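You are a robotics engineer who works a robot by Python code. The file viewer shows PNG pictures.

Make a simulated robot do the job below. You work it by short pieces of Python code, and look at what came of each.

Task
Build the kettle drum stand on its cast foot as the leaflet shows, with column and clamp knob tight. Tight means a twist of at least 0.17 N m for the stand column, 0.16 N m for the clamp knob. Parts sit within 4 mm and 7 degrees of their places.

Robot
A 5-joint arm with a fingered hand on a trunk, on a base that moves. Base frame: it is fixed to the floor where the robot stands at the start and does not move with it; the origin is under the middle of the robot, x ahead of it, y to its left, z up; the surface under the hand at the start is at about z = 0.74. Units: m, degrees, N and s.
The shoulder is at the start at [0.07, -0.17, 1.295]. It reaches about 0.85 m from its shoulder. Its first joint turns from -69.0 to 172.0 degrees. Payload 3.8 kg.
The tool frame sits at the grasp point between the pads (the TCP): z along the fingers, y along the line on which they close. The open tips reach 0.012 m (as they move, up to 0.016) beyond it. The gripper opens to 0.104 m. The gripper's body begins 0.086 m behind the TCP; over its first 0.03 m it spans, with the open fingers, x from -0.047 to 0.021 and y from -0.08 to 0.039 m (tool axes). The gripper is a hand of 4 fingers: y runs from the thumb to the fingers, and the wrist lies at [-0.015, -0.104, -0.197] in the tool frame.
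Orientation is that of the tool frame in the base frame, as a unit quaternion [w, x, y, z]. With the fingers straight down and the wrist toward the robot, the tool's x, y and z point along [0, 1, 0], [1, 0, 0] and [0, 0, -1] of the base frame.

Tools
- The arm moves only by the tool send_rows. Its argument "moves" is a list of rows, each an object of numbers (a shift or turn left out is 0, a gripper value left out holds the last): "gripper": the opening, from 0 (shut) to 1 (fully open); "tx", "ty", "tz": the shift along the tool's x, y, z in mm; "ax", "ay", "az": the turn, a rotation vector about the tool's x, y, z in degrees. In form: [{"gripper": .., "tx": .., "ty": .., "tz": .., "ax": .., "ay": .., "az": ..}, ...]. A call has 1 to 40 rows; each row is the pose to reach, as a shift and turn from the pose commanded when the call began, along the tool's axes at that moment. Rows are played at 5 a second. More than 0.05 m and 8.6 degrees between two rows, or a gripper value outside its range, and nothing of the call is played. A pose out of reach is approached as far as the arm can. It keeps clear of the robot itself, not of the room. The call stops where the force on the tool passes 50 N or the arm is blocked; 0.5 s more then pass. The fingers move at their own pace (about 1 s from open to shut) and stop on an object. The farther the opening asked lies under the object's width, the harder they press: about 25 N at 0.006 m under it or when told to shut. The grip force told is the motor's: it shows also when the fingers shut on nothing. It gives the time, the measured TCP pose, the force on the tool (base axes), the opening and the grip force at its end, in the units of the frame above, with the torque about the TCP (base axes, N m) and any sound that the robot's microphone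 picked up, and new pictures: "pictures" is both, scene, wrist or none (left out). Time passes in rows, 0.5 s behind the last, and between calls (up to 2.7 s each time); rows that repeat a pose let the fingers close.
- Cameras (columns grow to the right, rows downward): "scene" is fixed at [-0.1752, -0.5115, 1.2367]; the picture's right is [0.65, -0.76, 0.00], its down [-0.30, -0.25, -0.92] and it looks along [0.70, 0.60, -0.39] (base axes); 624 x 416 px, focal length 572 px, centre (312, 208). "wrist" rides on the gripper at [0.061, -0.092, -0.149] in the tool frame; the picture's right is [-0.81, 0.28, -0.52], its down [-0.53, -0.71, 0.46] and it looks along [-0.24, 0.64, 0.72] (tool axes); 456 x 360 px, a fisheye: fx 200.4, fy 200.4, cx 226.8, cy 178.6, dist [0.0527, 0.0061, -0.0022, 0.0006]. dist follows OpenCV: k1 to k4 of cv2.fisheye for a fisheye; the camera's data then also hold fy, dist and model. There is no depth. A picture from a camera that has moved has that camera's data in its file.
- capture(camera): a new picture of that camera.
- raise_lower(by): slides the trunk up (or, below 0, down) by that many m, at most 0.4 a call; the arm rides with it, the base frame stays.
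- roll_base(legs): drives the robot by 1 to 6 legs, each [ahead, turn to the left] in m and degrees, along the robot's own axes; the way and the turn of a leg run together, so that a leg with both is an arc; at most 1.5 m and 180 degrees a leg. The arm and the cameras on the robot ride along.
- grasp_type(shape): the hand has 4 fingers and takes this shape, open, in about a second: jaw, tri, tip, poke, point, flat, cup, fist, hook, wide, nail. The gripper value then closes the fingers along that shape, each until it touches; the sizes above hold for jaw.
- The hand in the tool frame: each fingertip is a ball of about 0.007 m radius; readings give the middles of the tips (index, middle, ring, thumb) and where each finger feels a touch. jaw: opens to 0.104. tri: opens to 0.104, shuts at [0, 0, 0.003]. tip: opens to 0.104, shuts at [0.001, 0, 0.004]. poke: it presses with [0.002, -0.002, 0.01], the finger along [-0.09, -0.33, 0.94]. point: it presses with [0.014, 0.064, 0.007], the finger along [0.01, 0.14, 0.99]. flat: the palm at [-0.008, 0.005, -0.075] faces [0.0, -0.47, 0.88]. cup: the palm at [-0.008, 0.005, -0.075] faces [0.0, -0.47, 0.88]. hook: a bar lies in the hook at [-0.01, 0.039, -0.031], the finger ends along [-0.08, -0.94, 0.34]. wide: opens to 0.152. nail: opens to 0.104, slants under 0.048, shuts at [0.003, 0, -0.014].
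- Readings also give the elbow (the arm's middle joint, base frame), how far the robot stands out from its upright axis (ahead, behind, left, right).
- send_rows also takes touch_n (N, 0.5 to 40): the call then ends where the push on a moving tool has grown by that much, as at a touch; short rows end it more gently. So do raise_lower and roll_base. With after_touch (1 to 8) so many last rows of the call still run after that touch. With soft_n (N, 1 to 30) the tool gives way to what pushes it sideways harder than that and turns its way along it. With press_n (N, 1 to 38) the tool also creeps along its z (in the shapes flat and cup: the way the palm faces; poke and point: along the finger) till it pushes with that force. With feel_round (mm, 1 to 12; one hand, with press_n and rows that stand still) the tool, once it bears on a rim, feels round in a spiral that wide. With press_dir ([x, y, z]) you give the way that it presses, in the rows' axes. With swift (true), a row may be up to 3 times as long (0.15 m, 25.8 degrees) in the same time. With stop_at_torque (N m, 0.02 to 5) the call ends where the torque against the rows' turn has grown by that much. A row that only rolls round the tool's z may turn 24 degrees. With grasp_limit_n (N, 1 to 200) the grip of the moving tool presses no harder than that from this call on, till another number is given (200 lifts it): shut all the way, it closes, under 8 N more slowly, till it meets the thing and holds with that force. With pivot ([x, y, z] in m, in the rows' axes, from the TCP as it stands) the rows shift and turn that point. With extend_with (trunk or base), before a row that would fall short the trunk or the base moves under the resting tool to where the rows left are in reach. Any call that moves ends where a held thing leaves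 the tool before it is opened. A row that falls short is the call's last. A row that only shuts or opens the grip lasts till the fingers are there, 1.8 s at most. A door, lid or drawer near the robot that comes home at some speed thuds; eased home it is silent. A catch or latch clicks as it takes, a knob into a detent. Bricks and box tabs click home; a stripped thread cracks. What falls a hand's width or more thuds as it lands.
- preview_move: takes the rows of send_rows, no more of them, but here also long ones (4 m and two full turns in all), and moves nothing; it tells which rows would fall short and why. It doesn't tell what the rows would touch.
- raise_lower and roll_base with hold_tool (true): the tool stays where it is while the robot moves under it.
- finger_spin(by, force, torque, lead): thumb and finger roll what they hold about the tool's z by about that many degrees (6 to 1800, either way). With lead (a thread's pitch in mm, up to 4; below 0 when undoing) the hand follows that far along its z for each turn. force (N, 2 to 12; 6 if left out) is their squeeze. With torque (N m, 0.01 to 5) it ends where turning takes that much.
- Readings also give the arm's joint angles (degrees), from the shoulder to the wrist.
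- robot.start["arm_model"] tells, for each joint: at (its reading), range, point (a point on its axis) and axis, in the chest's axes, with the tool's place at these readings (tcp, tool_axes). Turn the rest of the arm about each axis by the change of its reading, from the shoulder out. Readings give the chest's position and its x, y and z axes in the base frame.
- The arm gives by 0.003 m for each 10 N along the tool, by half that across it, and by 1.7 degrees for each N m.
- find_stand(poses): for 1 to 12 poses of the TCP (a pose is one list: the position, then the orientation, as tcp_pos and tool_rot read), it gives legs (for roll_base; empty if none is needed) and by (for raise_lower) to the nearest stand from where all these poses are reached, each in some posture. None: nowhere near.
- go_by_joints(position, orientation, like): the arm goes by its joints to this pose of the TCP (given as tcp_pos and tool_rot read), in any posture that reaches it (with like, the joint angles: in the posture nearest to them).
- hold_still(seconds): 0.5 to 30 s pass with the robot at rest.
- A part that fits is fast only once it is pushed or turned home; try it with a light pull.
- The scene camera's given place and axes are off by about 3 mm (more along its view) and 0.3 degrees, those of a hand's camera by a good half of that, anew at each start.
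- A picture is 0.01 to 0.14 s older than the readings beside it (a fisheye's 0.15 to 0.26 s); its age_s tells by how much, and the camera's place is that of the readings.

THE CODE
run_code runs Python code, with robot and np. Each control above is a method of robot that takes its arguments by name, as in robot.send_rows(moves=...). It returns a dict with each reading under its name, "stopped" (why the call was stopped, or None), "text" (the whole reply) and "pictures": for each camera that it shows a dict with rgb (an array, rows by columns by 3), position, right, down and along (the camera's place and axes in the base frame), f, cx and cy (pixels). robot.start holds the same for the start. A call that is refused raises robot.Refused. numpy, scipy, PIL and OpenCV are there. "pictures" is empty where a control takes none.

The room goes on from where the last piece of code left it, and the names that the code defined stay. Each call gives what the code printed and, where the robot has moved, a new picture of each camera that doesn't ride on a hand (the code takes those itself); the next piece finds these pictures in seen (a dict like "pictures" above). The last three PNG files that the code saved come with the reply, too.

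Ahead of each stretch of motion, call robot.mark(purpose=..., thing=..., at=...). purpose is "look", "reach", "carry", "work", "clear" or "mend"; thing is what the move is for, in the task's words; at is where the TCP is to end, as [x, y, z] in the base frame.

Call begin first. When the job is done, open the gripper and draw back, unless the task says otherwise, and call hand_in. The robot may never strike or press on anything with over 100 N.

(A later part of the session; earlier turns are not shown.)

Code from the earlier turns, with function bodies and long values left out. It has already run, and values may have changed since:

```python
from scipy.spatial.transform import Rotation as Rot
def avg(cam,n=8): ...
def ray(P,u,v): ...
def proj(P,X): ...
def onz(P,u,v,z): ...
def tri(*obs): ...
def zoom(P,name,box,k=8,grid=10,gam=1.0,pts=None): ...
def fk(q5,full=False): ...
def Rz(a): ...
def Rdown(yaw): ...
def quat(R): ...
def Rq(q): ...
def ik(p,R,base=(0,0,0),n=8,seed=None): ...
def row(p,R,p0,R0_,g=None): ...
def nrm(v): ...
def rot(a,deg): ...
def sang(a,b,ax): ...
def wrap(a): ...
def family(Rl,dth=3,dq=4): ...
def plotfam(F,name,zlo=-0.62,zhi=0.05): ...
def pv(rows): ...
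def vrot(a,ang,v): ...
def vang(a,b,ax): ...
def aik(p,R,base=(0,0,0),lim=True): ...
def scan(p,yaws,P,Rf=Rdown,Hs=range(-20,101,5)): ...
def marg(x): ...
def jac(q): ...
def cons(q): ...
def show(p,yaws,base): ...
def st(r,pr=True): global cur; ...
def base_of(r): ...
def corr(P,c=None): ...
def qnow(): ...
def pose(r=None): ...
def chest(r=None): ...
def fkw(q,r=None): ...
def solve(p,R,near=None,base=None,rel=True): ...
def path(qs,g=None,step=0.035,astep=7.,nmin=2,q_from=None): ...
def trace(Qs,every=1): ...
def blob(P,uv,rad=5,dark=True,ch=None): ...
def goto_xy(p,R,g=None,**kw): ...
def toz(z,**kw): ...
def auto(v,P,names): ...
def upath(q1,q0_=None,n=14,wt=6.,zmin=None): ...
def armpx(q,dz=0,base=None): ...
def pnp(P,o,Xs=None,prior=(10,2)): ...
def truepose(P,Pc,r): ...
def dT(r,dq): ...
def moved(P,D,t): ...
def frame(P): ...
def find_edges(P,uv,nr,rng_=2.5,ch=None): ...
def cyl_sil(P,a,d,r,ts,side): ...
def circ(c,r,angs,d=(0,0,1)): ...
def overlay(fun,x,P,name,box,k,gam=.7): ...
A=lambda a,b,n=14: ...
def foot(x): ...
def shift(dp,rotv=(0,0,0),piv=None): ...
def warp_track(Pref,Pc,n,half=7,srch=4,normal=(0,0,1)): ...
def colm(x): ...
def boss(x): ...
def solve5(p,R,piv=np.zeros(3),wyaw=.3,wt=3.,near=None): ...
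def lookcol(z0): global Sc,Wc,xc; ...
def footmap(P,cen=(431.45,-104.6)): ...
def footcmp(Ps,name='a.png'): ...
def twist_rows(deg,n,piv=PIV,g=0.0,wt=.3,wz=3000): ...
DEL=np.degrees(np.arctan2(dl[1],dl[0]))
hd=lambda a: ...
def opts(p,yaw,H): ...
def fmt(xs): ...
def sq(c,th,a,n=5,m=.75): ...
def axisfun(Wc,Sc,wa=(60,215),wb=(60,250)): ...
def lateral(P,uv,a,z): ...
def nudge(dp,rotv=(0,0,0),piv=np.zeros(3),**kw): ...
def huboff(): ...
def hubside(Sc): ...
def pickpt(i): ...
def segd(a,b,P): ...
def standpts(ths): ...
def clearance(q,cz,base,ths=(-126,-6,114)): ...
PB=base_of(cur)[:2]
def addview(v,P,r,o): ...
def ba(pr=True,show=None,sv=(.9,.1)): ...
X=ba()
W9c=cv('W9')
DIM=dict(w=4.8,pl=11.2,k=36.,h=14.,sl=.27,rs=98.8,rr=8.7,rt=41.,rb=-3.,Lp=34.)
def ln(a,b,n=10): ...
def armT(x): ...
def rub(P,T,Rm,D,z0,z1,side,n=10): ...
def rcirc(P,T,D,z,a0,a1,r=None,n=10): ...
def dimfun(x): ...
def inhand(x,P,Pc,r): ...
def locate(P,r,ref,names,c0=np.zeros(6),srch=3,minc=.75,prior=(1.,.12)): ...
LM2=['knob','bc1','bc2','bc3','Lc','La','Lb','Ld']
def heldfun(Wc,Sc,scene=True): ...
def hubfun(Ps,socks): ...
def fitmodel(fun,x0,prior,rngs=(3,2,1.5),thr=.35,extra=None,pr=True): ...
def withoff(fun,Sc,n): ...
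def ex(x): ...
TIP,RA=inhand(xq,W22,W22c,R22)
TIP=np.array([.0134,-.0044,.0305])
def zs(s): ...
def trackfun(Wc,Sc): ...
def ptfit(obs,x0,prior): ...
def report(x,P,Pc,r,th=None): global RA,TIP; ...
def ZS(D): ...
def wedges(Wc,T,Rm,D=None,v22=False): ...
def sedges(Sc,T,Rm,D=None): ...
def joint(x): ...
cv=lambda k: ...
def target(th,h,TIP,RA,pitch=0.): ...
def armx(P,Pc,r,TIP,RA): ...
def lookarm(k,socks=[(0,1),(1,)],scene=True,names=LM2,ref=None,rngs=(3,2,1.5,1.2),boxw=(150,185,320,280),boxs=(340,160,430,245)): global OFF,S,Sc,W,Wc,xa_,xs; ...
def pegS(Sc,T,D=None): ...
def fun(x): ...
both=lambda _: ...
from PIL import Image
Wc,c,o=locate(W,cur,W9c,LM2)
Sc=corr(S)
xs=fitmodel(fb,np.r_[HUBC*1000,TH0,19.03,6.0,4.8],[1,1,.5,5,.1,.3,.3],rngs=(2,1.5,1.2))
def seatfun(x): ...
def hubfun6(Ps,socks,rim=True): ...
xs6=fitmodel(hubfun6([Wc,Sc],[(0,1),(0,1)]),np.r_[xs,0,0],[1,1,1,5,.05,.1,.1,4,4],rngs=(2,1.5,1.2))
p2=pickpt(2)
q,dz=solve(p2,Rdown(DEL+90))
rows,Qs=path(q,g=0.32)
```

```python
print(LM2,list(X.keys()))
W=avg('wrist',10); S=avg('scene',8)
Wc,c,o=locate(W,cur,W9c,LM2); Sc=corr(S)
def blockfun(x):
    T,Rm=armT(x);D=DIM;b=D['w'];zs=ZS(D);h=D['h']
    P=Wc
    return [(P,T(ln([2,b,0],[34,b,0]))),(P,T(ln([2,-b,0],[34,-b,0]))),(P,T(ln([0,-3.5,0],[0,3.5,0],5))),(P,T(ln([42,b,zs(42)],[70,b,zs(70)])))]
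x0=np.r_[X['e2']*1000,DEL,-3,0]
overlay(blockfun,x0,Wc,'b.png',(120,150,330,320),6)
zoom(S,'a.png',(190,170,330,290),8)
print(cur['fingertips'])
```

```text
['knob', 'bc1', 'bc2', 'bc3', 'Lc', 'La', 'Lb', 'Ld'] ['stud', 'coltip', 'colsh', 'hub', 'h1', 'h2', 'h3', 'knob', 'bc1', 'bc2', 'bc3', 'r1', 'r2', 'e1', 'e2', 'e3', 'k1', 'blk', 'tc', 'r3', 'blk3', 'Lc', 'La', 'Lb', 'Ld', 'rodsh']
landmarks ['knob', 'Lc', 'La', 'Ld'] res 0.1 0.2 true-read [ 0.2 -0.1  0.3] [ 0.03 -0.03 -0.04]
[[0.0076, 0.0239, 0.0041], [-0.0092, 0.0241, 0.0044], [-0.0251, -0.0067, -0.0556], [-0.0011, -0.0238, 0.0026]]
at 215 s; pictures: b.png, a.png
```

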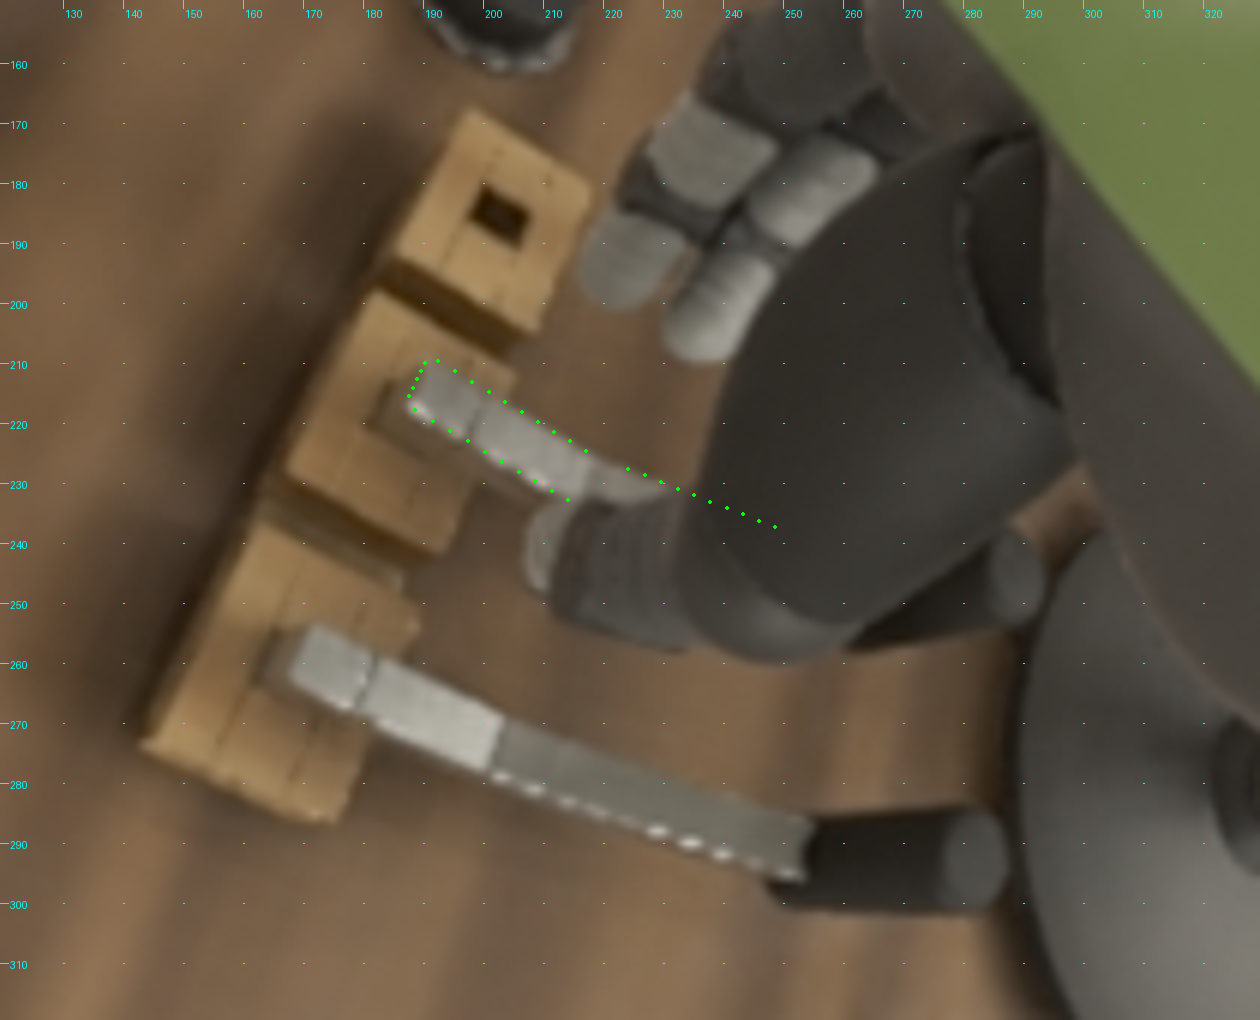

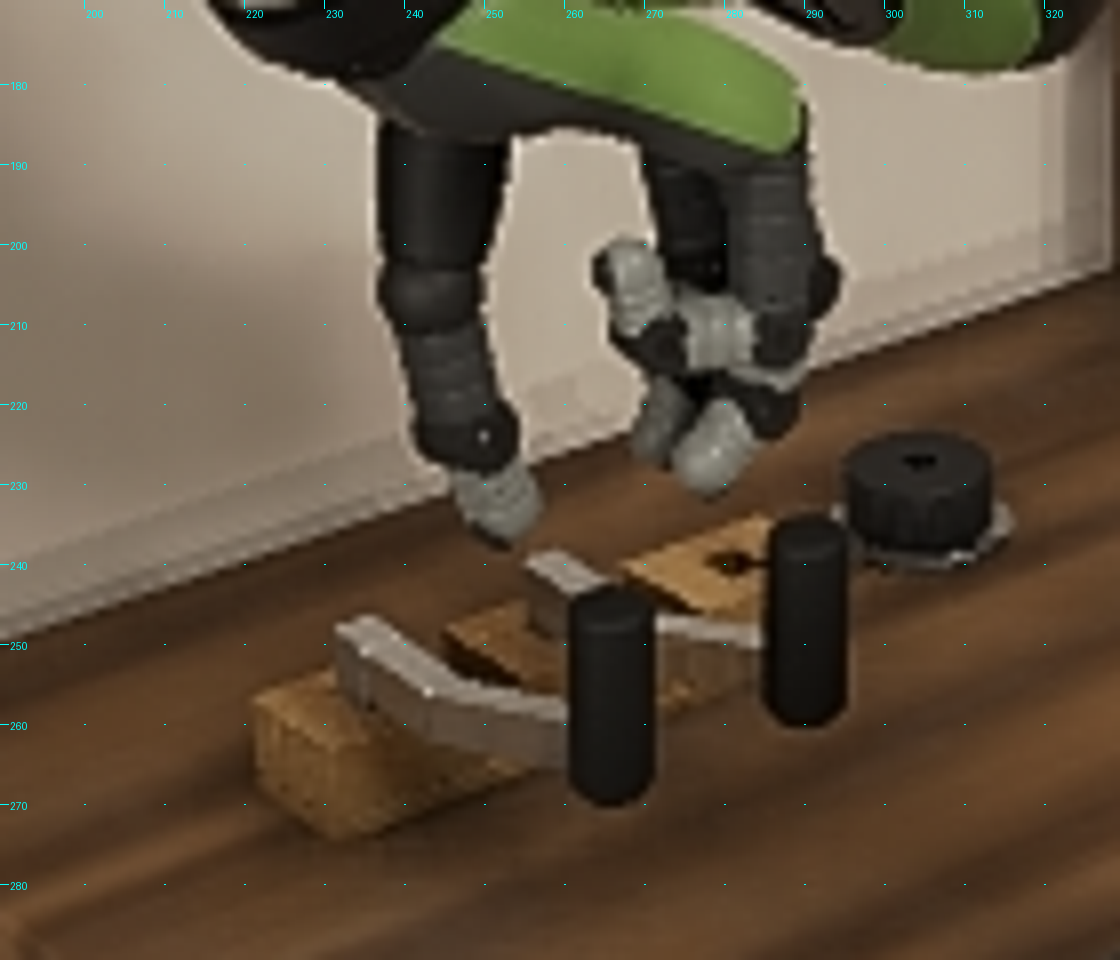

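```python
r=toz(0.7785)
r=st(robot.send_rows(moves=[{'gripper':0.16},{'gripper':0.0},{'gripper':0.0}],grasp_limit_n=11))
print(r['text'])
```

```text
t 215.6 stop None | tcp [0.4564, 0.1376, 0.7784] yaw -9.7 zaxis [-0.004 -0.001 -1.   ] | F [0.5, 0.2, 0.0] T [0.01, -0.01, 0.0] | w 0.0326 0.1 | q [-14.1, 38.2, 0.0, 96.7, 0.0, -80.9, 92.5] chest [-0.1023, -0.0423, 1.3085]
t 217.7 stop None | tcp [0.4563, 0.138, 0.7768] yaw -9.6 zaxis [-0.004 -0.001 -1.   ] | F [-0.1, -0.2, 0.3] T [0.02, -0.01, 0.03] | w 0.0131 11.1 | q [-14.1, 38.2, 0.0, 96.6, 0.0, -80.8, 92.5] chest [-0.102, -0.0422, 1.3086]
    {'mean force': [0.07, 0.05, 0.01], 'touch': [[0.0081, 0.006, 0.0026], [-0.0086, 0.0056, 0.0026], None, [0.0013, -0.0035, 0.0015]], "joints allow a turn about the tool's z of": [0.0, 0.0]}
time: 217.7
tcp_pos: [0.4563, 0.138, 0.7768]
tool_rot: [-0.001, 0.764, 0.646, -0.002]
contact_force: [-0.1, -0.2, 0.3]
mean force: [0.07, 0.05, 0.01]
wrist_torque: [0.02, -0.01, 0.03]
grip_width: 0.0131
gripper_force: 11.1
shape: tri
fingertips: [[0.0078, 0.0121, 0.0034], [-0.009, 0.0127, 0.0037], [-0.0248, -0.006, -0.0647], [0.0005, -0.0089, 0.0008]]
touch: [[0.0081, 0.006, 0.0026], [-0.0086, 0.0056, 0.0026], -, [0.0013, -0.0035, 0.0015]]
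joint angles: [-14.1, 38.2, 0.0, 96.6, 0.0, -80.8, 92.5]
elbow: [0.2691, -0.1237, 1.0468]
joints allow a turn about the tool's z of: [0.0, 0.0]
trunk travel left (down, up): [-0.76, 0.18]
robot x, y, heading: [-0.1003, -0.0452, 72.5]
stands out: [0.403, 0.272, 0.309, 0.533]
chest position: [-0.102, -0.0422, 1.3086]
chest axes: [[0.2976, 0.9547, -0.0001], [-0.9547, 0.2976, 0.0003], [0.0003, 0.0, 1.0]]
at 218 s; pictures: scene
```

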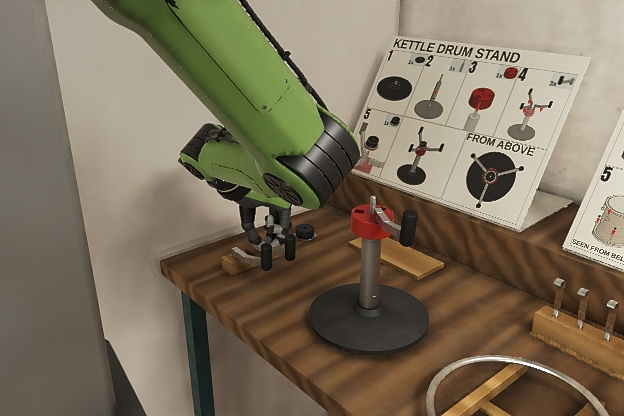

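```python
HUB2=xs6[:3]/1000; TH2=xs6[3]
pT=HUB2+hd(TH2)*(0.0133+0.025)+[0,0,0.05]
robot.mark(purpose='carry',thing='second arm',at=[float(pT[0]),float(pT[1]),0.929])
r=toz(0.93)
print(r['fingertips'],r.get('touch'))
for H in (40,42,44,46,48,50):
    for x in opts(pT,TH2+90,H):
        print(H,np.round(x,2),clearance(x[:5],x[5]-0.04,(PB[0],PB[1],H),ths=(-124,))[1])
```

```text
t 219.7 stop None | tcp [0.4574, 0.139, 0.9317] yaw -9.7 zaxis [-0.003  0.    -1.   ] | F [0.5, 0.8, -0.2] T [-0.02, -0.02, -0.01] | w 0.0092 10.7 | q [-14.1, 38.2, 0.0, 96.6, 0.0, -80.8, 92.6] chest [-0.1022, -0.0434, 1.4618]
    {'touch': [[0.0078, 0.0059, 0.0043], [-0.0082, 0.0057, 0.0027], None, [0.0013, -0.0043, 0.0018]]}
[[0.0077, 0.011, 0.0041], [-0.0072, 0.0113, 0.004], [-0.0239, -0.0049, -0.0656], [0.0014, -0.0086, 0.0016]] [[0.0078, 0.0059, 0.0043], [-0.0082, 0.0057, 0.0027], None, [0.0013, -0.0043, 0.0018]]
40 [-54.01 106.95  94.67  22.36  69.07   1.36] {'col': ('hand', 43), -124: ('hand', 59)}
42 [-55.02 103.98  93.27  22.37  67.57   1.37] {'col': ('hand', 42), -124: ('hand', 58)}
44 [-55.92 100.97  91.85  22.5   66.07   1.38] {'col': ('hand', 41), -124: ('hand', 57)}
46 [-56.72  97.93  90.39  22.73  64.57   1.39] {'col': ('hand', 41), -124: ('hand', 57)}
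48 [-57.42  94.87  88.9   23.06  63.07   1.41] {'col': ('hand', 41), -124: ('hand', 57)}
50 [-58.03  91.78  87.38  23.48  61.57   1.42] {'col': ('hand', 42), -124: ('hand', 58)}
at 220 s; pictures: scene
```

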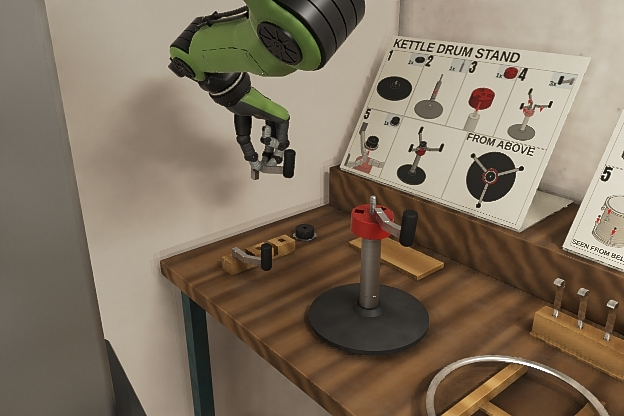

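```python
W=avg('wrist',10); S=avg('scene',8)
Wc,c,o=locate(W,cur,W9c,LM2); Sc=corr(S)
RA0=np.array([[-1,0,0],[0,1,0],[0,0,-1.]])@Rot.from_euler('y',6,degrees=True).as_matrix()
print(RA0.round(2),RA.round(2),TIP)
TIP0=np.array([0.0,0.001,-0.003])+RA0@np.array([5.7-25.5,0,-35])/1000
x0=armx(W,Wc,cur,TIP0,RA0); fh=trackfun(Wc,Sc)
overlay(fh,x0,Wc,'a.png',(150,185,320,280),8); uv=proj(Sc,np.array([cur['tcp_pos']]))[0].astype(int); overlay(fh,x0,Sc,'b.png',(uv[0]-40,uv[1]-45,uv[0]+60,uv[1]+45),10)
```

```text
landmarks ['knob', 'bc2', 'bc3', 'La'] res 1.4 3.1 true-read [-1.3  0.6 -2.7] [0.28 0.18 0.05]
[[-0.99  0.   -0.1 ]
 [ 0.    1.    0.  ]
 [ 0.1   0.   -0.99]] [[-0.97 -0.01 -0.24]
 [-0.02  1.    0.02]
 [ 0.24  0.03 -0.97]] [ 0.02017292 -0.00373217  0.02751727]
at 220 s; pictures: a.png, b.png
```

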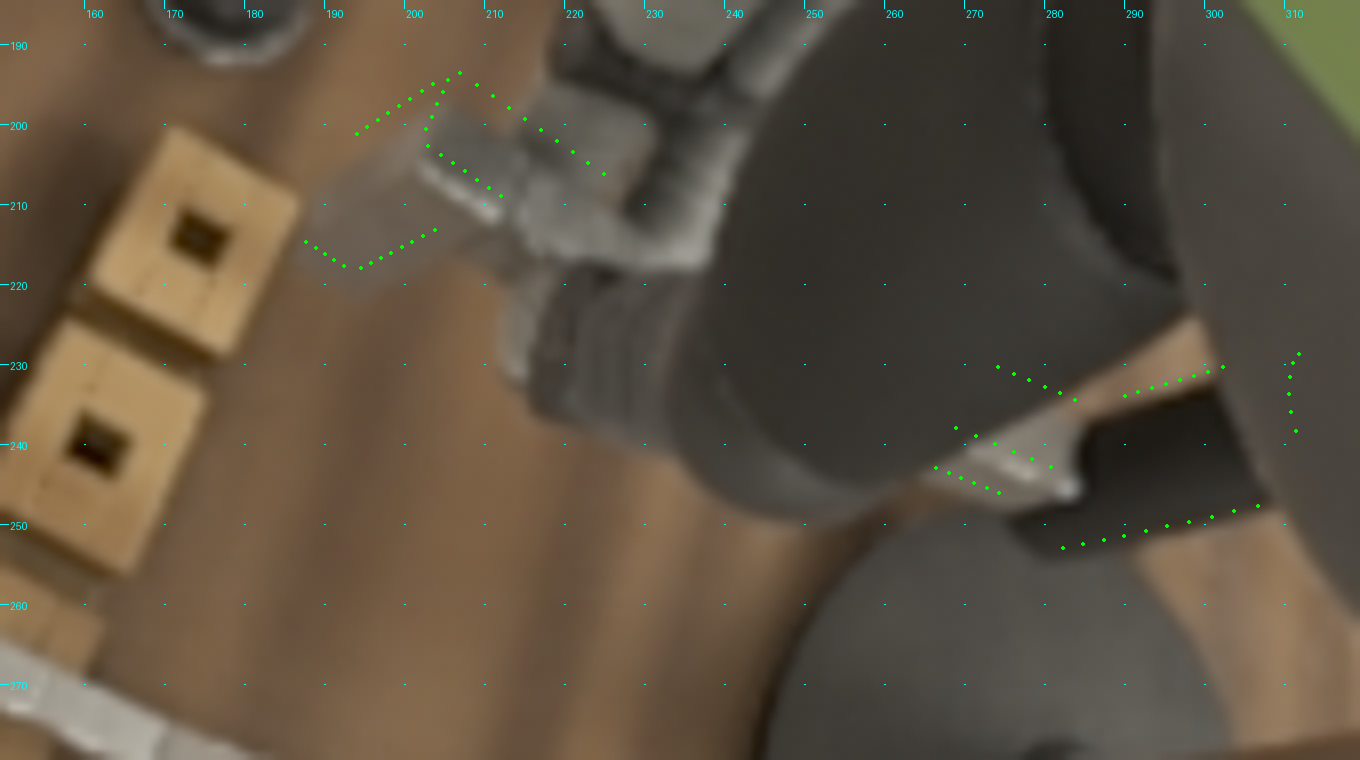

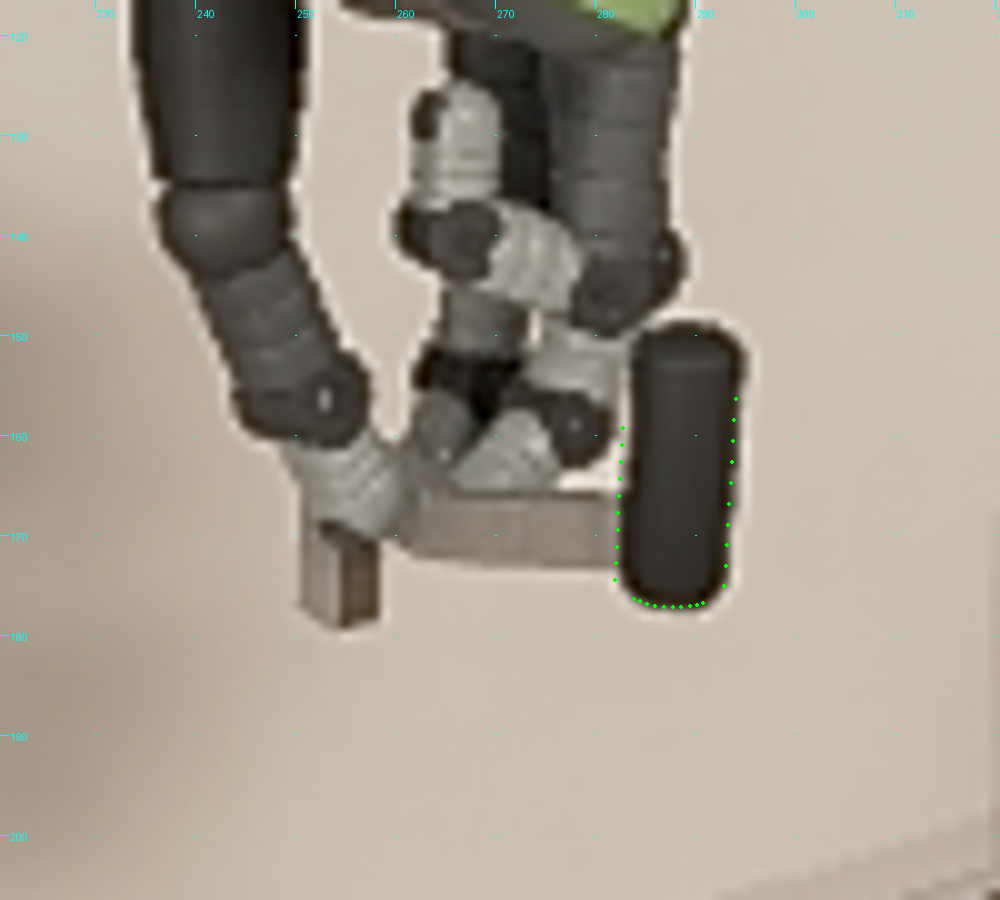

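```python
Wc,c,o=locate(W,cur,W9c,['knob','La','Lc','Ld','Lb'])
def tf2(Wc,Sc):
    def fun(x):
        T,Rm=armT(x); o=wedges(Wc,T,Rm); o=o[:-3]+[rub(Wc,T,Rm,DIM,6,32,1,10),rub(Wc,T,Rm,DIM,21,34,-1,8)]
        if Sc: 
            D=DIM;w=D['pw'];pl=D['pl'];L=-D['Lp']
            o+=sedges(Sc,T,Rm)+[(Sc,T(ln([0,-w,L+2],[0,-w,-15],6))),(Sc,T(ln([pl,w,L+2],[pl,w,-22],6))),(Sc,T(ln([pl,-w+1,L],[pl,w-1,L],4)))]
        return o
    return fun
x0=armx(W,Wc,cur,TIP0+[0,-0.002,0],RA0); fh=tf2(Wc,Sc)
xa_=fitmodel(fh,x0,[2,2,2,4,4,4],rngs=(3,2,1.5,1.2),thr=.12); report(xa_,W,Wc,cur)
overlay(fh,xa_,Wc,'a.png',(150,185,320,280),8); overlay(fh,xa_,Sc,'b.png',(uv[0]-40,uv[1]-45,uv[0]+60,uv[1]+45),10)
```

```text
landmarks ['knob', 'La'] res 0.22 0.4 true-read [-0.7 -0.2 -2.2] [ 0.12  0.19 -0.05]
fit [459.44 162.59 932.74 -99.08  -4.94  -0.87] sd [0.19 0.09 0.28 0.17 0.18 0.3 ] res [(7, 0.0), (8, -0.2), (8, 0.3), (5, -0.1), (6, 0.2), (10, 0.2), (5, 0.2), (2, -0.4), (3, 1.0), (10, -0.2), (8, -0.1), (10, -0.0), (10, -0.0), (10, -0.0), (6, 0.3), (6, 0.1), (3, -1.2)]
tip in tool [21.2 -1.6 32.1] out [-0.996  0.011  0.085] up [-0.085  0.01  -0.996] | tip world [458.5 160.  897.4] hdg/pitch/roll [-99.1  -4.9  -0.9]
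at 220 s; pictures: a.png, b.png
```

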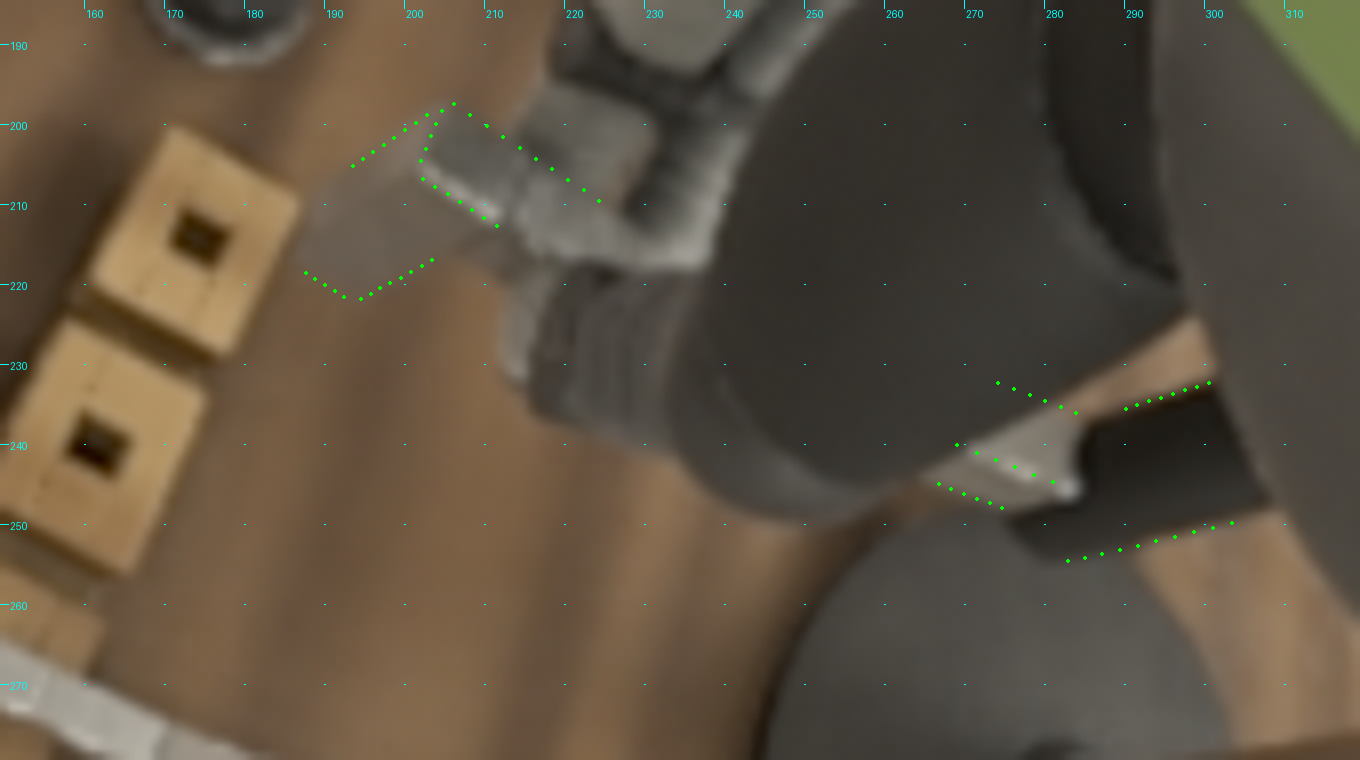

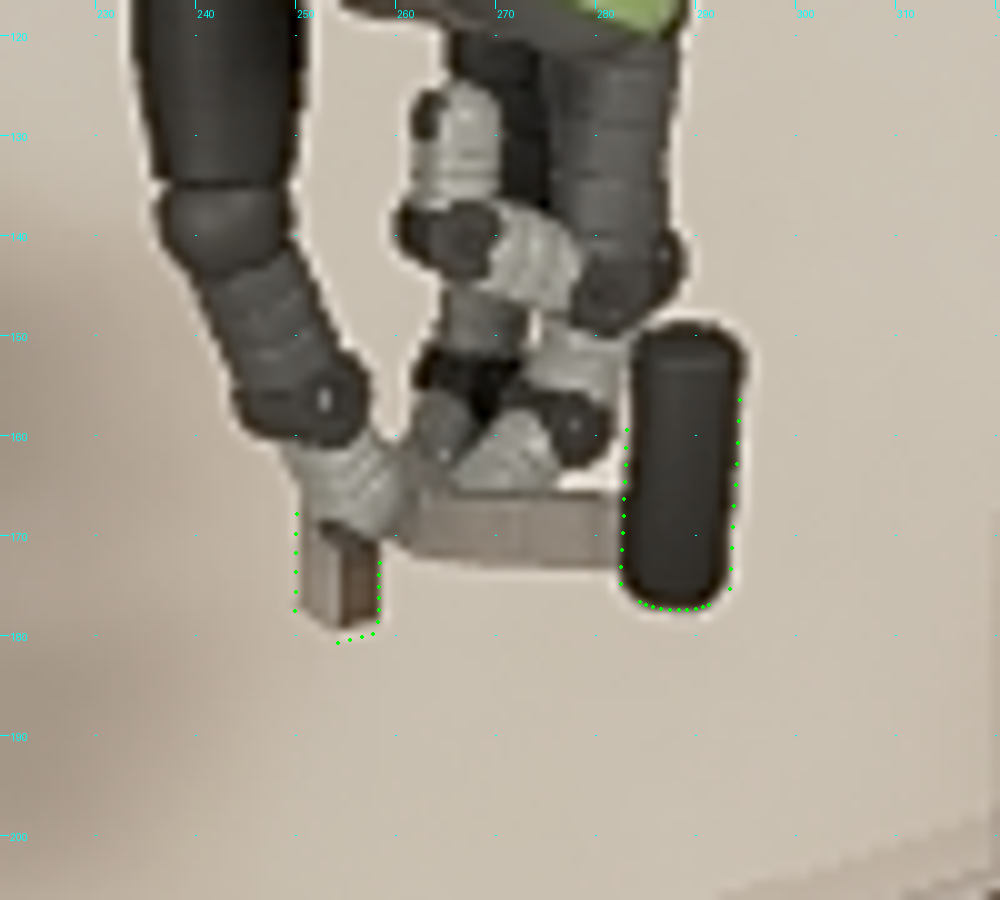

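```python
HUBC=np.array([0.43046,-0.1041,0.9176]); TH0=-3.7
def target2(th,h,TIP,RA,tilt=(0,0),c=None):
    Rh=Rot.from_rotvec(np.radians([tilt[0],tilt[1],0])).as_matrix()
    Rt=Rh@Rz(th)@RA.T; u,_,vt=np.linalg.svd(Rt); Rt=u@vt
    return (HUBC if c is None else c)+Rh@hd(th)*0.019+[0,0,h]-Rt@TIP,Rt
pt_,Rt_=target2(TH0,0.008,TIP,RA,(2.2,-0.8))
bx,by,bH=base_of(cur)
for H in (42,45,48):
    q,dz=solve(pt_,Rt_,near=np.array([-56,100,91,22,66]),base=(bx,by,H)); print(H,q.round(1),dz,cons(q))
q2,dz=solve(pt_,Rt_,near=np.array([-56,100,91,22,66]),base=(bx,by,45))
way=upath(q2,wt=3.); rows,Qs=path(way,step=0.04,astep=7.5); print(len(rows)); trace(Qs); pv(rows)
for q in Qs[::3]: print(clearance(q,cur['chest position'][2],base_of(cur),ths=(-124,)))
```

```text
42 [-52.8  97.6  96.4  16.6  60. ] -0.08636073723549513 [-0.63620781 -0.01286302  0.7714105  -1.18516322 -0.42182329 -0.67642306]
45 [-53.9  92.9  93.9  17.2  57.4] -0.0658733873884632 [-0.60142561  0.03470885  0.7981745  -1.16839469 -0.55829785 -0.74027394]
48 [-54.7  88.2  91.3  18.   55. ] -0.04700881394056371 [-0.56710192  0.08119682  0.81963559 -1.19950292 -0.71755513 -0.832402  ]
19
    [-16.  39.  97. -79.  92.] [0.454 0.134 0.929] tilt 0.1 yaw -7
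    [-19.  40.  99. -74.  91.] [0.449 0.125 0.924] tilt 0.2 yaw -2
    [-25.  42. 100. -68.  89.] [0.441 0.113 0.92 ] tilt 0.3 yaw 5
    [-29.  44. 102. -61.  87.] [0.435 0.102 0.918] tilt 0.4 yaw 12
    [-34.  47. 103. -55.  85.] [0.43  0.093 0.919] tilt 0.4 yaw 19
    [-38.  50. 104. -49.  84.] [0.426 0.087 0.922] tilt 0.5 yaw 27
    [-42.  54. 104. -43.  83.] [0.423 0.084 0.927] tilt 0.5 yaw 34
    [-45.  57. 105. -37.  81.] [0.422 0.084 0.933] tilt 0.4 yaw 41
    [-47.  61. 104. -31.  80.] [0.421 0.086 0.94 ] tilt 0.3 yaw 49
    [-49.  65. 104. -25.  78.] [0.42  0.091 0.947] tilt 0.2 yaw 56
    [-51.  69. 103. -19.  77.] [0.42  0.096 0.954] tilt 0.1 yaw 63
    [-53.  73. 102. -13.  75.] [0.42  0.103 0.962] tilt 0.1 yaw 71
    [-54.  77. 101.  -8.  73.] [0.419 0.11  0.971] tilt 0.0 yaw 78
    [-55.  81. 100.  -2.  71.] [0.419 0.117 0.979] tilt 0.0 yaw 85
    [-56.  85.  98.   3.  68.] [0.418 0.125 0.988] tilt 0.2 yaw 92
    [-56.  88.  97.   9.  65.] [0.418 0.135 0.998] tilt 1.0 yaw 100
    [-55.  90.  95.  13.  62.] [0.423 0.148 1.01 ] tilt 3.0 yaw 107
    [-54.  92.  94.  16.  59.] [0.429 0.16  1.02 ] tilt 5.1 yaw 111
    [-54.  93.  94.  17.  57.] [0.432 0.166 1.026] tilt 6.2 yaw 113
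    [-54.  93.  94.  17.  57.] [0.432 0.166 1.026] tilt 6.2 yaw 113
(array([ 0.26984998, -0.1328148 ,  1.19902245]), {'col': ('hand', 174), -124: ('elb', 174)})
(array([ 0.27766459, -0.18774534,  1.23497722]), {'col': ('hand', 136), -124: ('hand', 166)})
(array([ 0.30799347, -0.21523433,  1.29152986]), {'col': ('hand', 122), -124: ('hand', 149)})
(array([ 0.34853034, -0.20348316,  1.34709952]), {'col': ('hand', 138), -124: ('hand', 163)})
(array([ 0.3835773 , -0.16706914,  1.39390738]), {'col': ('hand', 169), -124: ('hand', 193)})
(array([ 0.40563242, -0.12339738,  1.42980422]), {'col': ('hand', 208), -124: ('cam', 227)})
(array([ 0.41315589, -0.09875072,  1.44799739]), {'col': ('cam', 226), -124: ('cam', 246)})
at 220 s; pictures: scene
```

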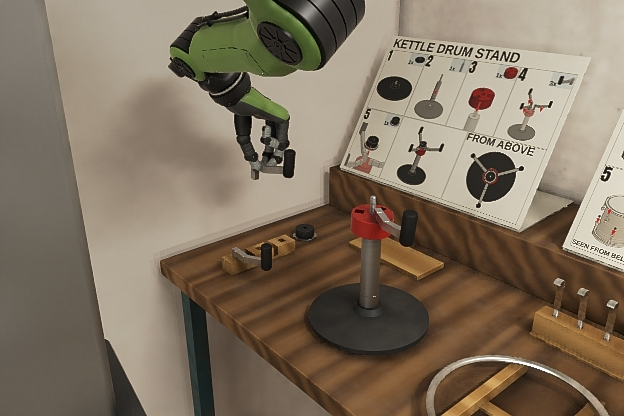

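```python
r=st(robot.send_rows(moves=rows))
r=st(robot.roll_base(legs=[[0,round(45-base_of(cur)[2],1)]])); print(base_of(cur), r.get('touch'))
q,dz=solve(pt_,Rt_); print(q.round(1),(q-qnow()).round(1),dz); rows,Qs=path(q); trace(Qs)
```

```text
t 224.1 stop None | tcp [0.4317, 0.1674, 1.025] yaw 113.5 zaxis [ 0.068  0.085 -0.994] | F [-0.5, 0.4, -0.9] T [-0.04, 0.01, 0.02] | w 0.0088 10.9 | q [-53.8, 93.0, 0.0, 94.1, 0.0, 17.2, 57.4] chest [-0.1007, -0.0439, 1.4615]
    {'touch': [[0.0088, 0.006, 0.0039], [-0.008, 0.0062, 0.0033], None, [0.001, -0.004, 0.002]], "joints allow a turn about the tool's z of": [0.0, 0.0]}
t 226.1 stop None | tcp [0.4687, -0.1042, 1.0251] yaw 85.8 zaxis [ 0.098  0.044 -0.994] | F [-0.5, 0.4, -1.3] T [0.02, 0.01, 0.02] | w 0.0088 10.8 | q [-53.8, 93.0, 0.0, 94.1, 0.0, 17.1, 57.5] chest [-0.1006, -0.0435, 1.4615]
    {'touch': [[0.0086, 0.0063, 0.0045], [-0.0082, 0.006, 0.0044], None, [0.0012, -0.003, 0.0022]]}
(-0.10095335, -0.04385375, np.float64(45.03241169475402)) [[0.0086, 0.0063, 0.0045], [-0.0082, 0.006, 0.0044], None, [0.0012, -0.003, 0.0022]]
[-54.   92.6  94.   17.   57.1] [-0.2 -0.4 -0.1 -0.1 -0.4] -0.0630329807730705
    [-54.  93.  94.  17.  57.] [ 0.469 -0.105  1.026] tilt 6.2 yaw 86
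    [-54.  93.  94.  17.  57.] [ 0.468 -0.106  1.025] tilt 6.2 yaw 86
    [-54.  93.  94.  17.  57.] [ 0.468 -0.107  1.024] tilt 6.2 yaw 86
    [-54.  93.  94.  17.  57.] [ 0.468 -0.107  1.024] tilt 6.2 yaw 86
at 226 s; pictures: scene
```

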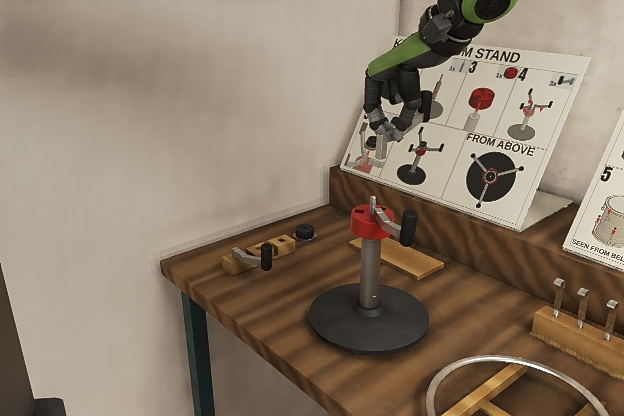

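```python
r=st(robot.raise_lower(by=-0.063))
```

```text
t 227.4 stop None | tcp [0.4692, -0.1035, 0.9636] yaw 85.9 zaxis [ 0.1    0.044 -0.994] | F [0.2, -0.2, 0.1] T [-0.02, 0.03, 0.0] | w 0.0088 11.2 | q [-53.8, 93.1, 0.0, 94.1, 0.0, 17.1, 57.5] chest [-0.1013, -0.0428, 1.3968]
    {'touch': [[0.0085, 0.0059, 0.0042], [-0.0079, 0.0046, 0.0037], None, [0.0012, -0.0034, 0.0023]]}
at 227 s; pictures: scene
```

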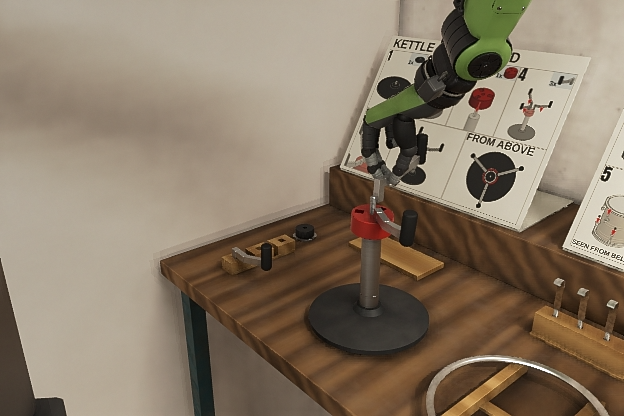

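```python
W=avg('wrist',12); S=avg('scene',12)
Wc,c,o=locate(W,cur,W9c,['knob','bc1','bc2','bc3','La','Lc','Ld','Lb']); Sc=corr(S)
fb=hubfun6([Wc,Sc],[(1,),(1,0)]); xh=np.r_[HUBC*1000,TH0,18.9,5.87,4.69,4.4,-2]
x0=armx(W,Wc,cur,TIP,RA); fh=tf2(Wc,Sc)
both=lambda _:fh(x0)+fb(xh)
overlay(both,None,Wc,'a.png',(140,170,320,290),7);overlay(both,None,Sc,'b.png',(340,150,450,245),11)
Image.fromarray(np.uint8(np.clip(W['rgb'],0,255))).resize((1368,1080),Image.LANCZOS).save('w.png')
```

```text
landmarks ['bc1', 'bc2', 'La', 'Lc', 'Ld', 'Lb'] res 0.15 0.3 true-read [ 0.6  0.4 -0.3] [ 0.1   0.   -0.06]
at 227 s; pictures: a.png, b.png, w.png
```

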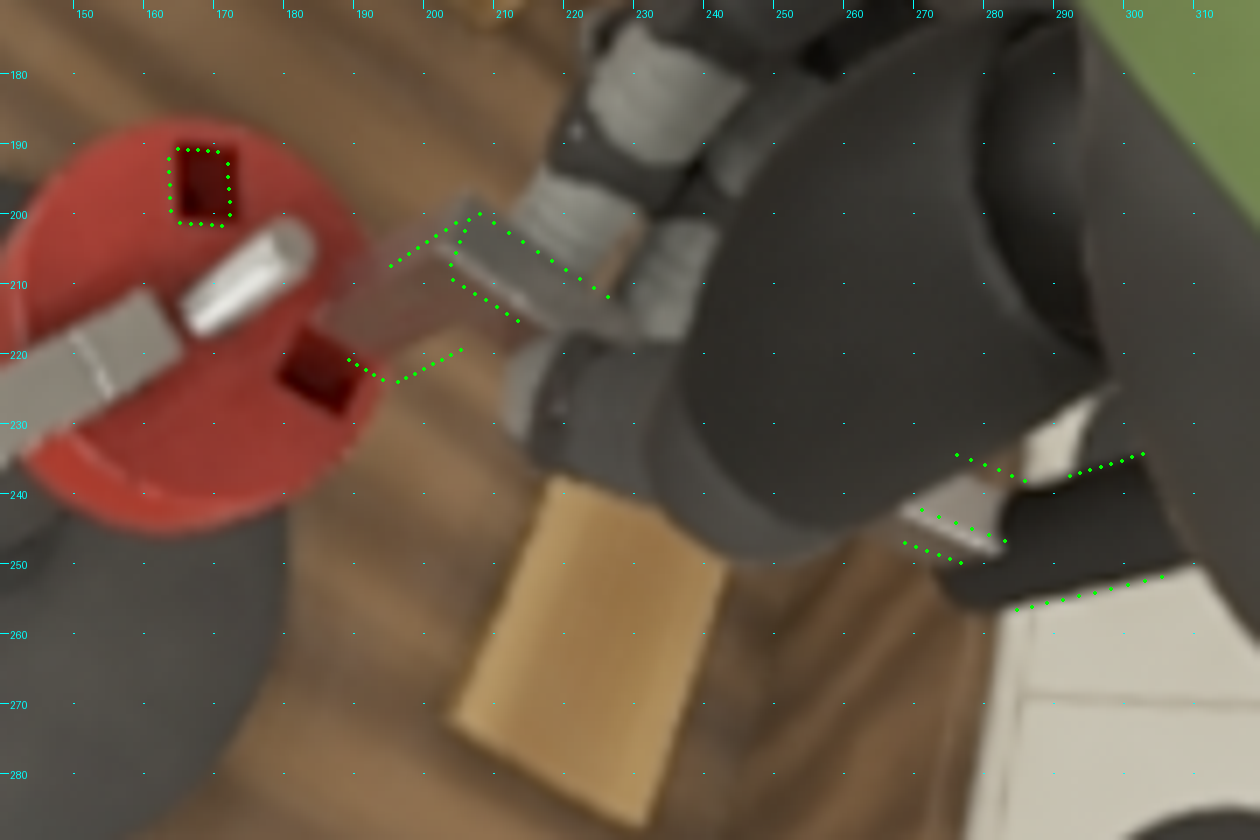

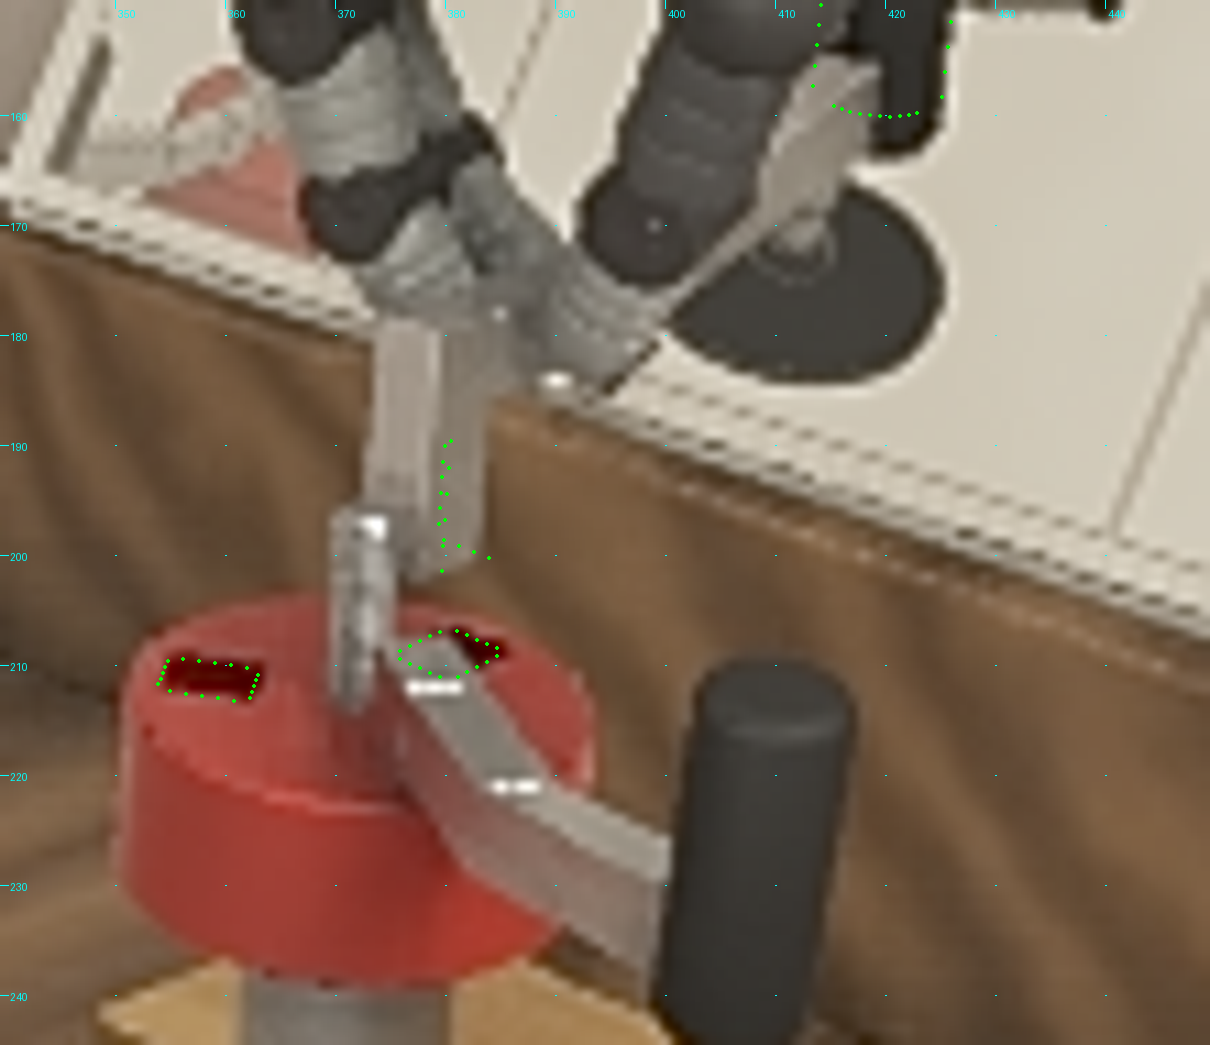

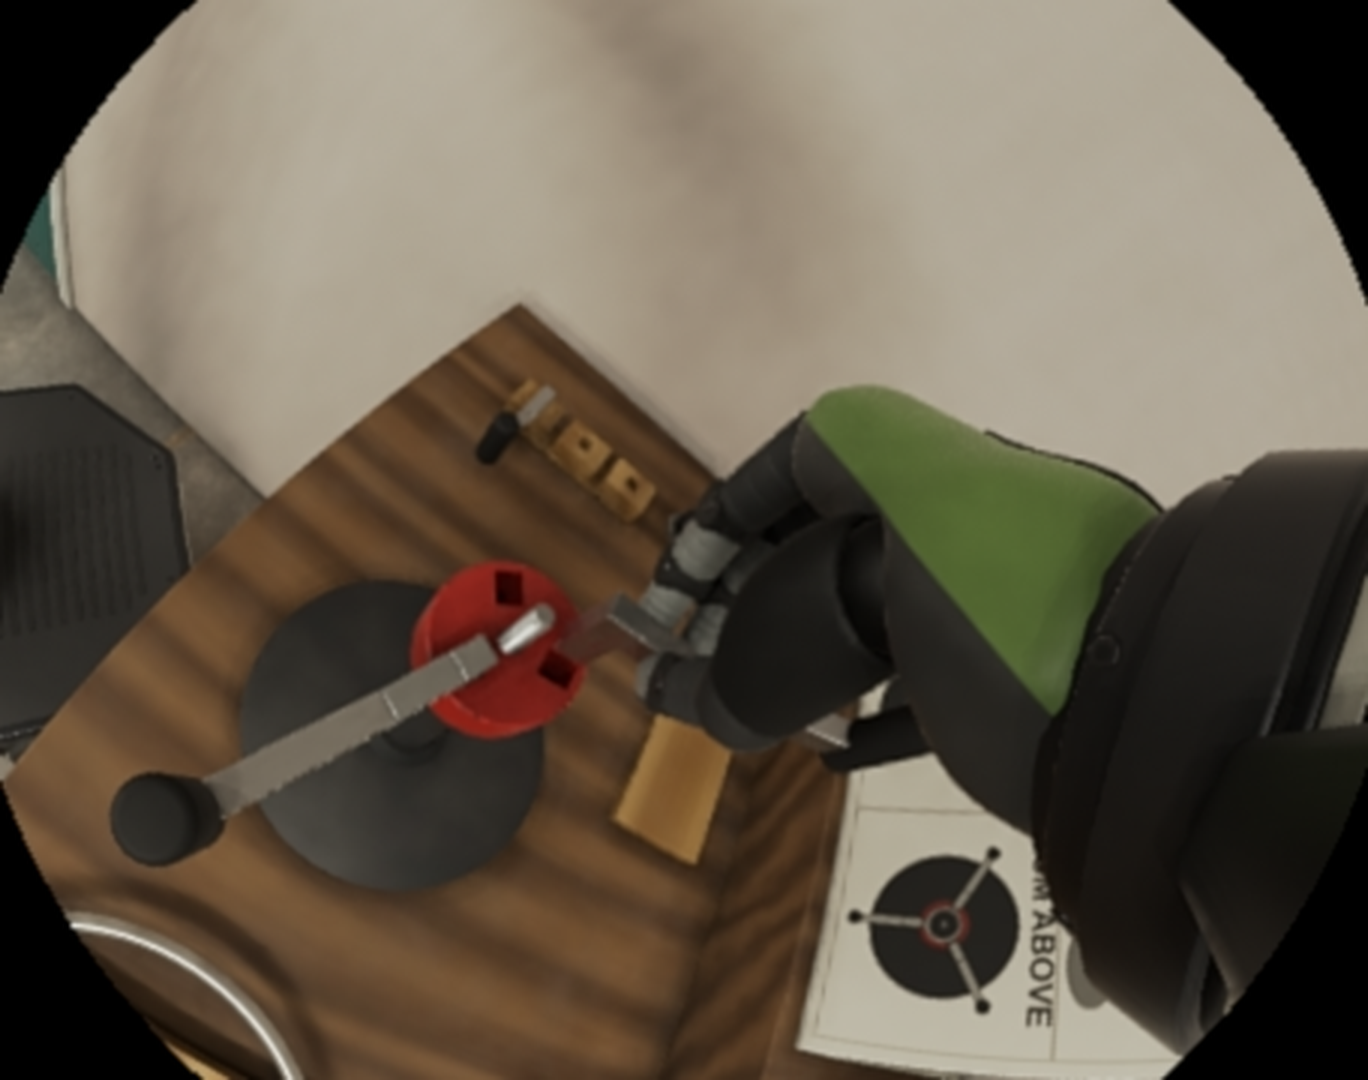

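```python
def tf3(Wc,Sc):
    def fun(x):
        T,Rm=armT(x); o=wedges(Wc,T,Rm); o=o[:7]+[o[8]]+[rub(Wc,T,Rm,DIM,6,32,1,10),rub(Wc,T,Rm,DIM,21,34,-1,8)]
        D=DIM;w=D['pw'];pl=D['pl'];L=-D['Lp']
        v=np.degrees(np.arctan2(*(Rm.T@(Sc['position']-T([97,0,20])))[[1,0]]))
        o+=[(Sc,T(ln([0,w,-22],[0,w,-4],6))),(Sc,T(ln([pl,-w,L+2],[pl,-w,-16],6))),(Sc,T(ln([0,-w,-24],[0,-w,-4],6))),(Sc,T(ln([2,-w,L],[pl-2,-w,L],4))),rub(Sc,T,Rm,D,8,20,1,5)]
        return o
    return fun
fh=tf3(Wc,Sc)
x0=armx(W,Wc,cur,TIP+[0.001,0.0015,0],RA); x0[4]-=3
xa_=fitmodel(fh,x0,[2,2,2,4,4,4],rngs=(3,2,1.5,1.2),thr=.12); tip=report(xa_,W,Wc,cur)
fb=hubfun6([Wc,Sc],[(0,1),(1,)]); xh=fitmodel(fb,xh,[1,1,1,3,.05,.05,.05,1.5,1.5],rngs=(2,1.5,1.2))
def sockc(xh,k):
    Rh=Rot.from_rotvec(np.radians([xh[7],xh[8],0])).as_matrix(); return xh[:3]+Rh@hd(xh[3]+120*k)*xh[4]
d=tip*1000-sockc(xh,0); th=xh[3]; print('tip - socket',d.round(1),'radial %.1f tang %.1f'%(d@hd(th),d@hd(th+90)),'heading err %.1f'%wrap(xa_[3]-th))
both=lambda _:fh(xa_)+fb(xh)
overlay(both,None,Wc,'a.png',(140,170,320,290),7);overlay(both,None,Sc,'b.png',(340,150,450,245),11)
```

```text
fit [ 443.64 -101.72  965.75   -4.13   -3.79    1.55] sd [0.2  0.26 0.36 0.18 0.33 0.3 ] res [(7, -0.1), (8, -0.3), (7, -0.1), (5, -0.2), (6, -0.3), (10, 0.2), (4, 0.3), (5, 0.3), (10, -0.2), (8, -0.1), (6, -0.3), (6, 0.3), (6, 0.2), (4, -0.1), (5, 0.3)]
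tip in tool [25.9 -1.3 30.4] out [-0.987 -0.003  0.161] up [-0.161  0.026 -0.987] | tip world [ 447.1 -101.   930.5] hdg/pitch/roll [-4.1 -3.8  1.5]
fit [ 431.36 -103.28  917.72   -4.14   18.9     5.9     4.74    5.13   -3.15] sd [0.22 0.19 0.42 0.7  0.05 0.05 0.06 1.23 1.22] res [(5, 0.0), (5, 0.2), (5, -0.0), (5, 0.1), (5, 0.5), (5, 0.1), (5, -0.1), (5, 0.1), (5, -0.4), (5, 0.1), (5, 0.8), (5, -0.0)]
tip - socket [-3.1  3.7 11.8] radial -3.4 tang 3.4 heading err 0.0
at 227 s; pictures: a.png, b.png
```

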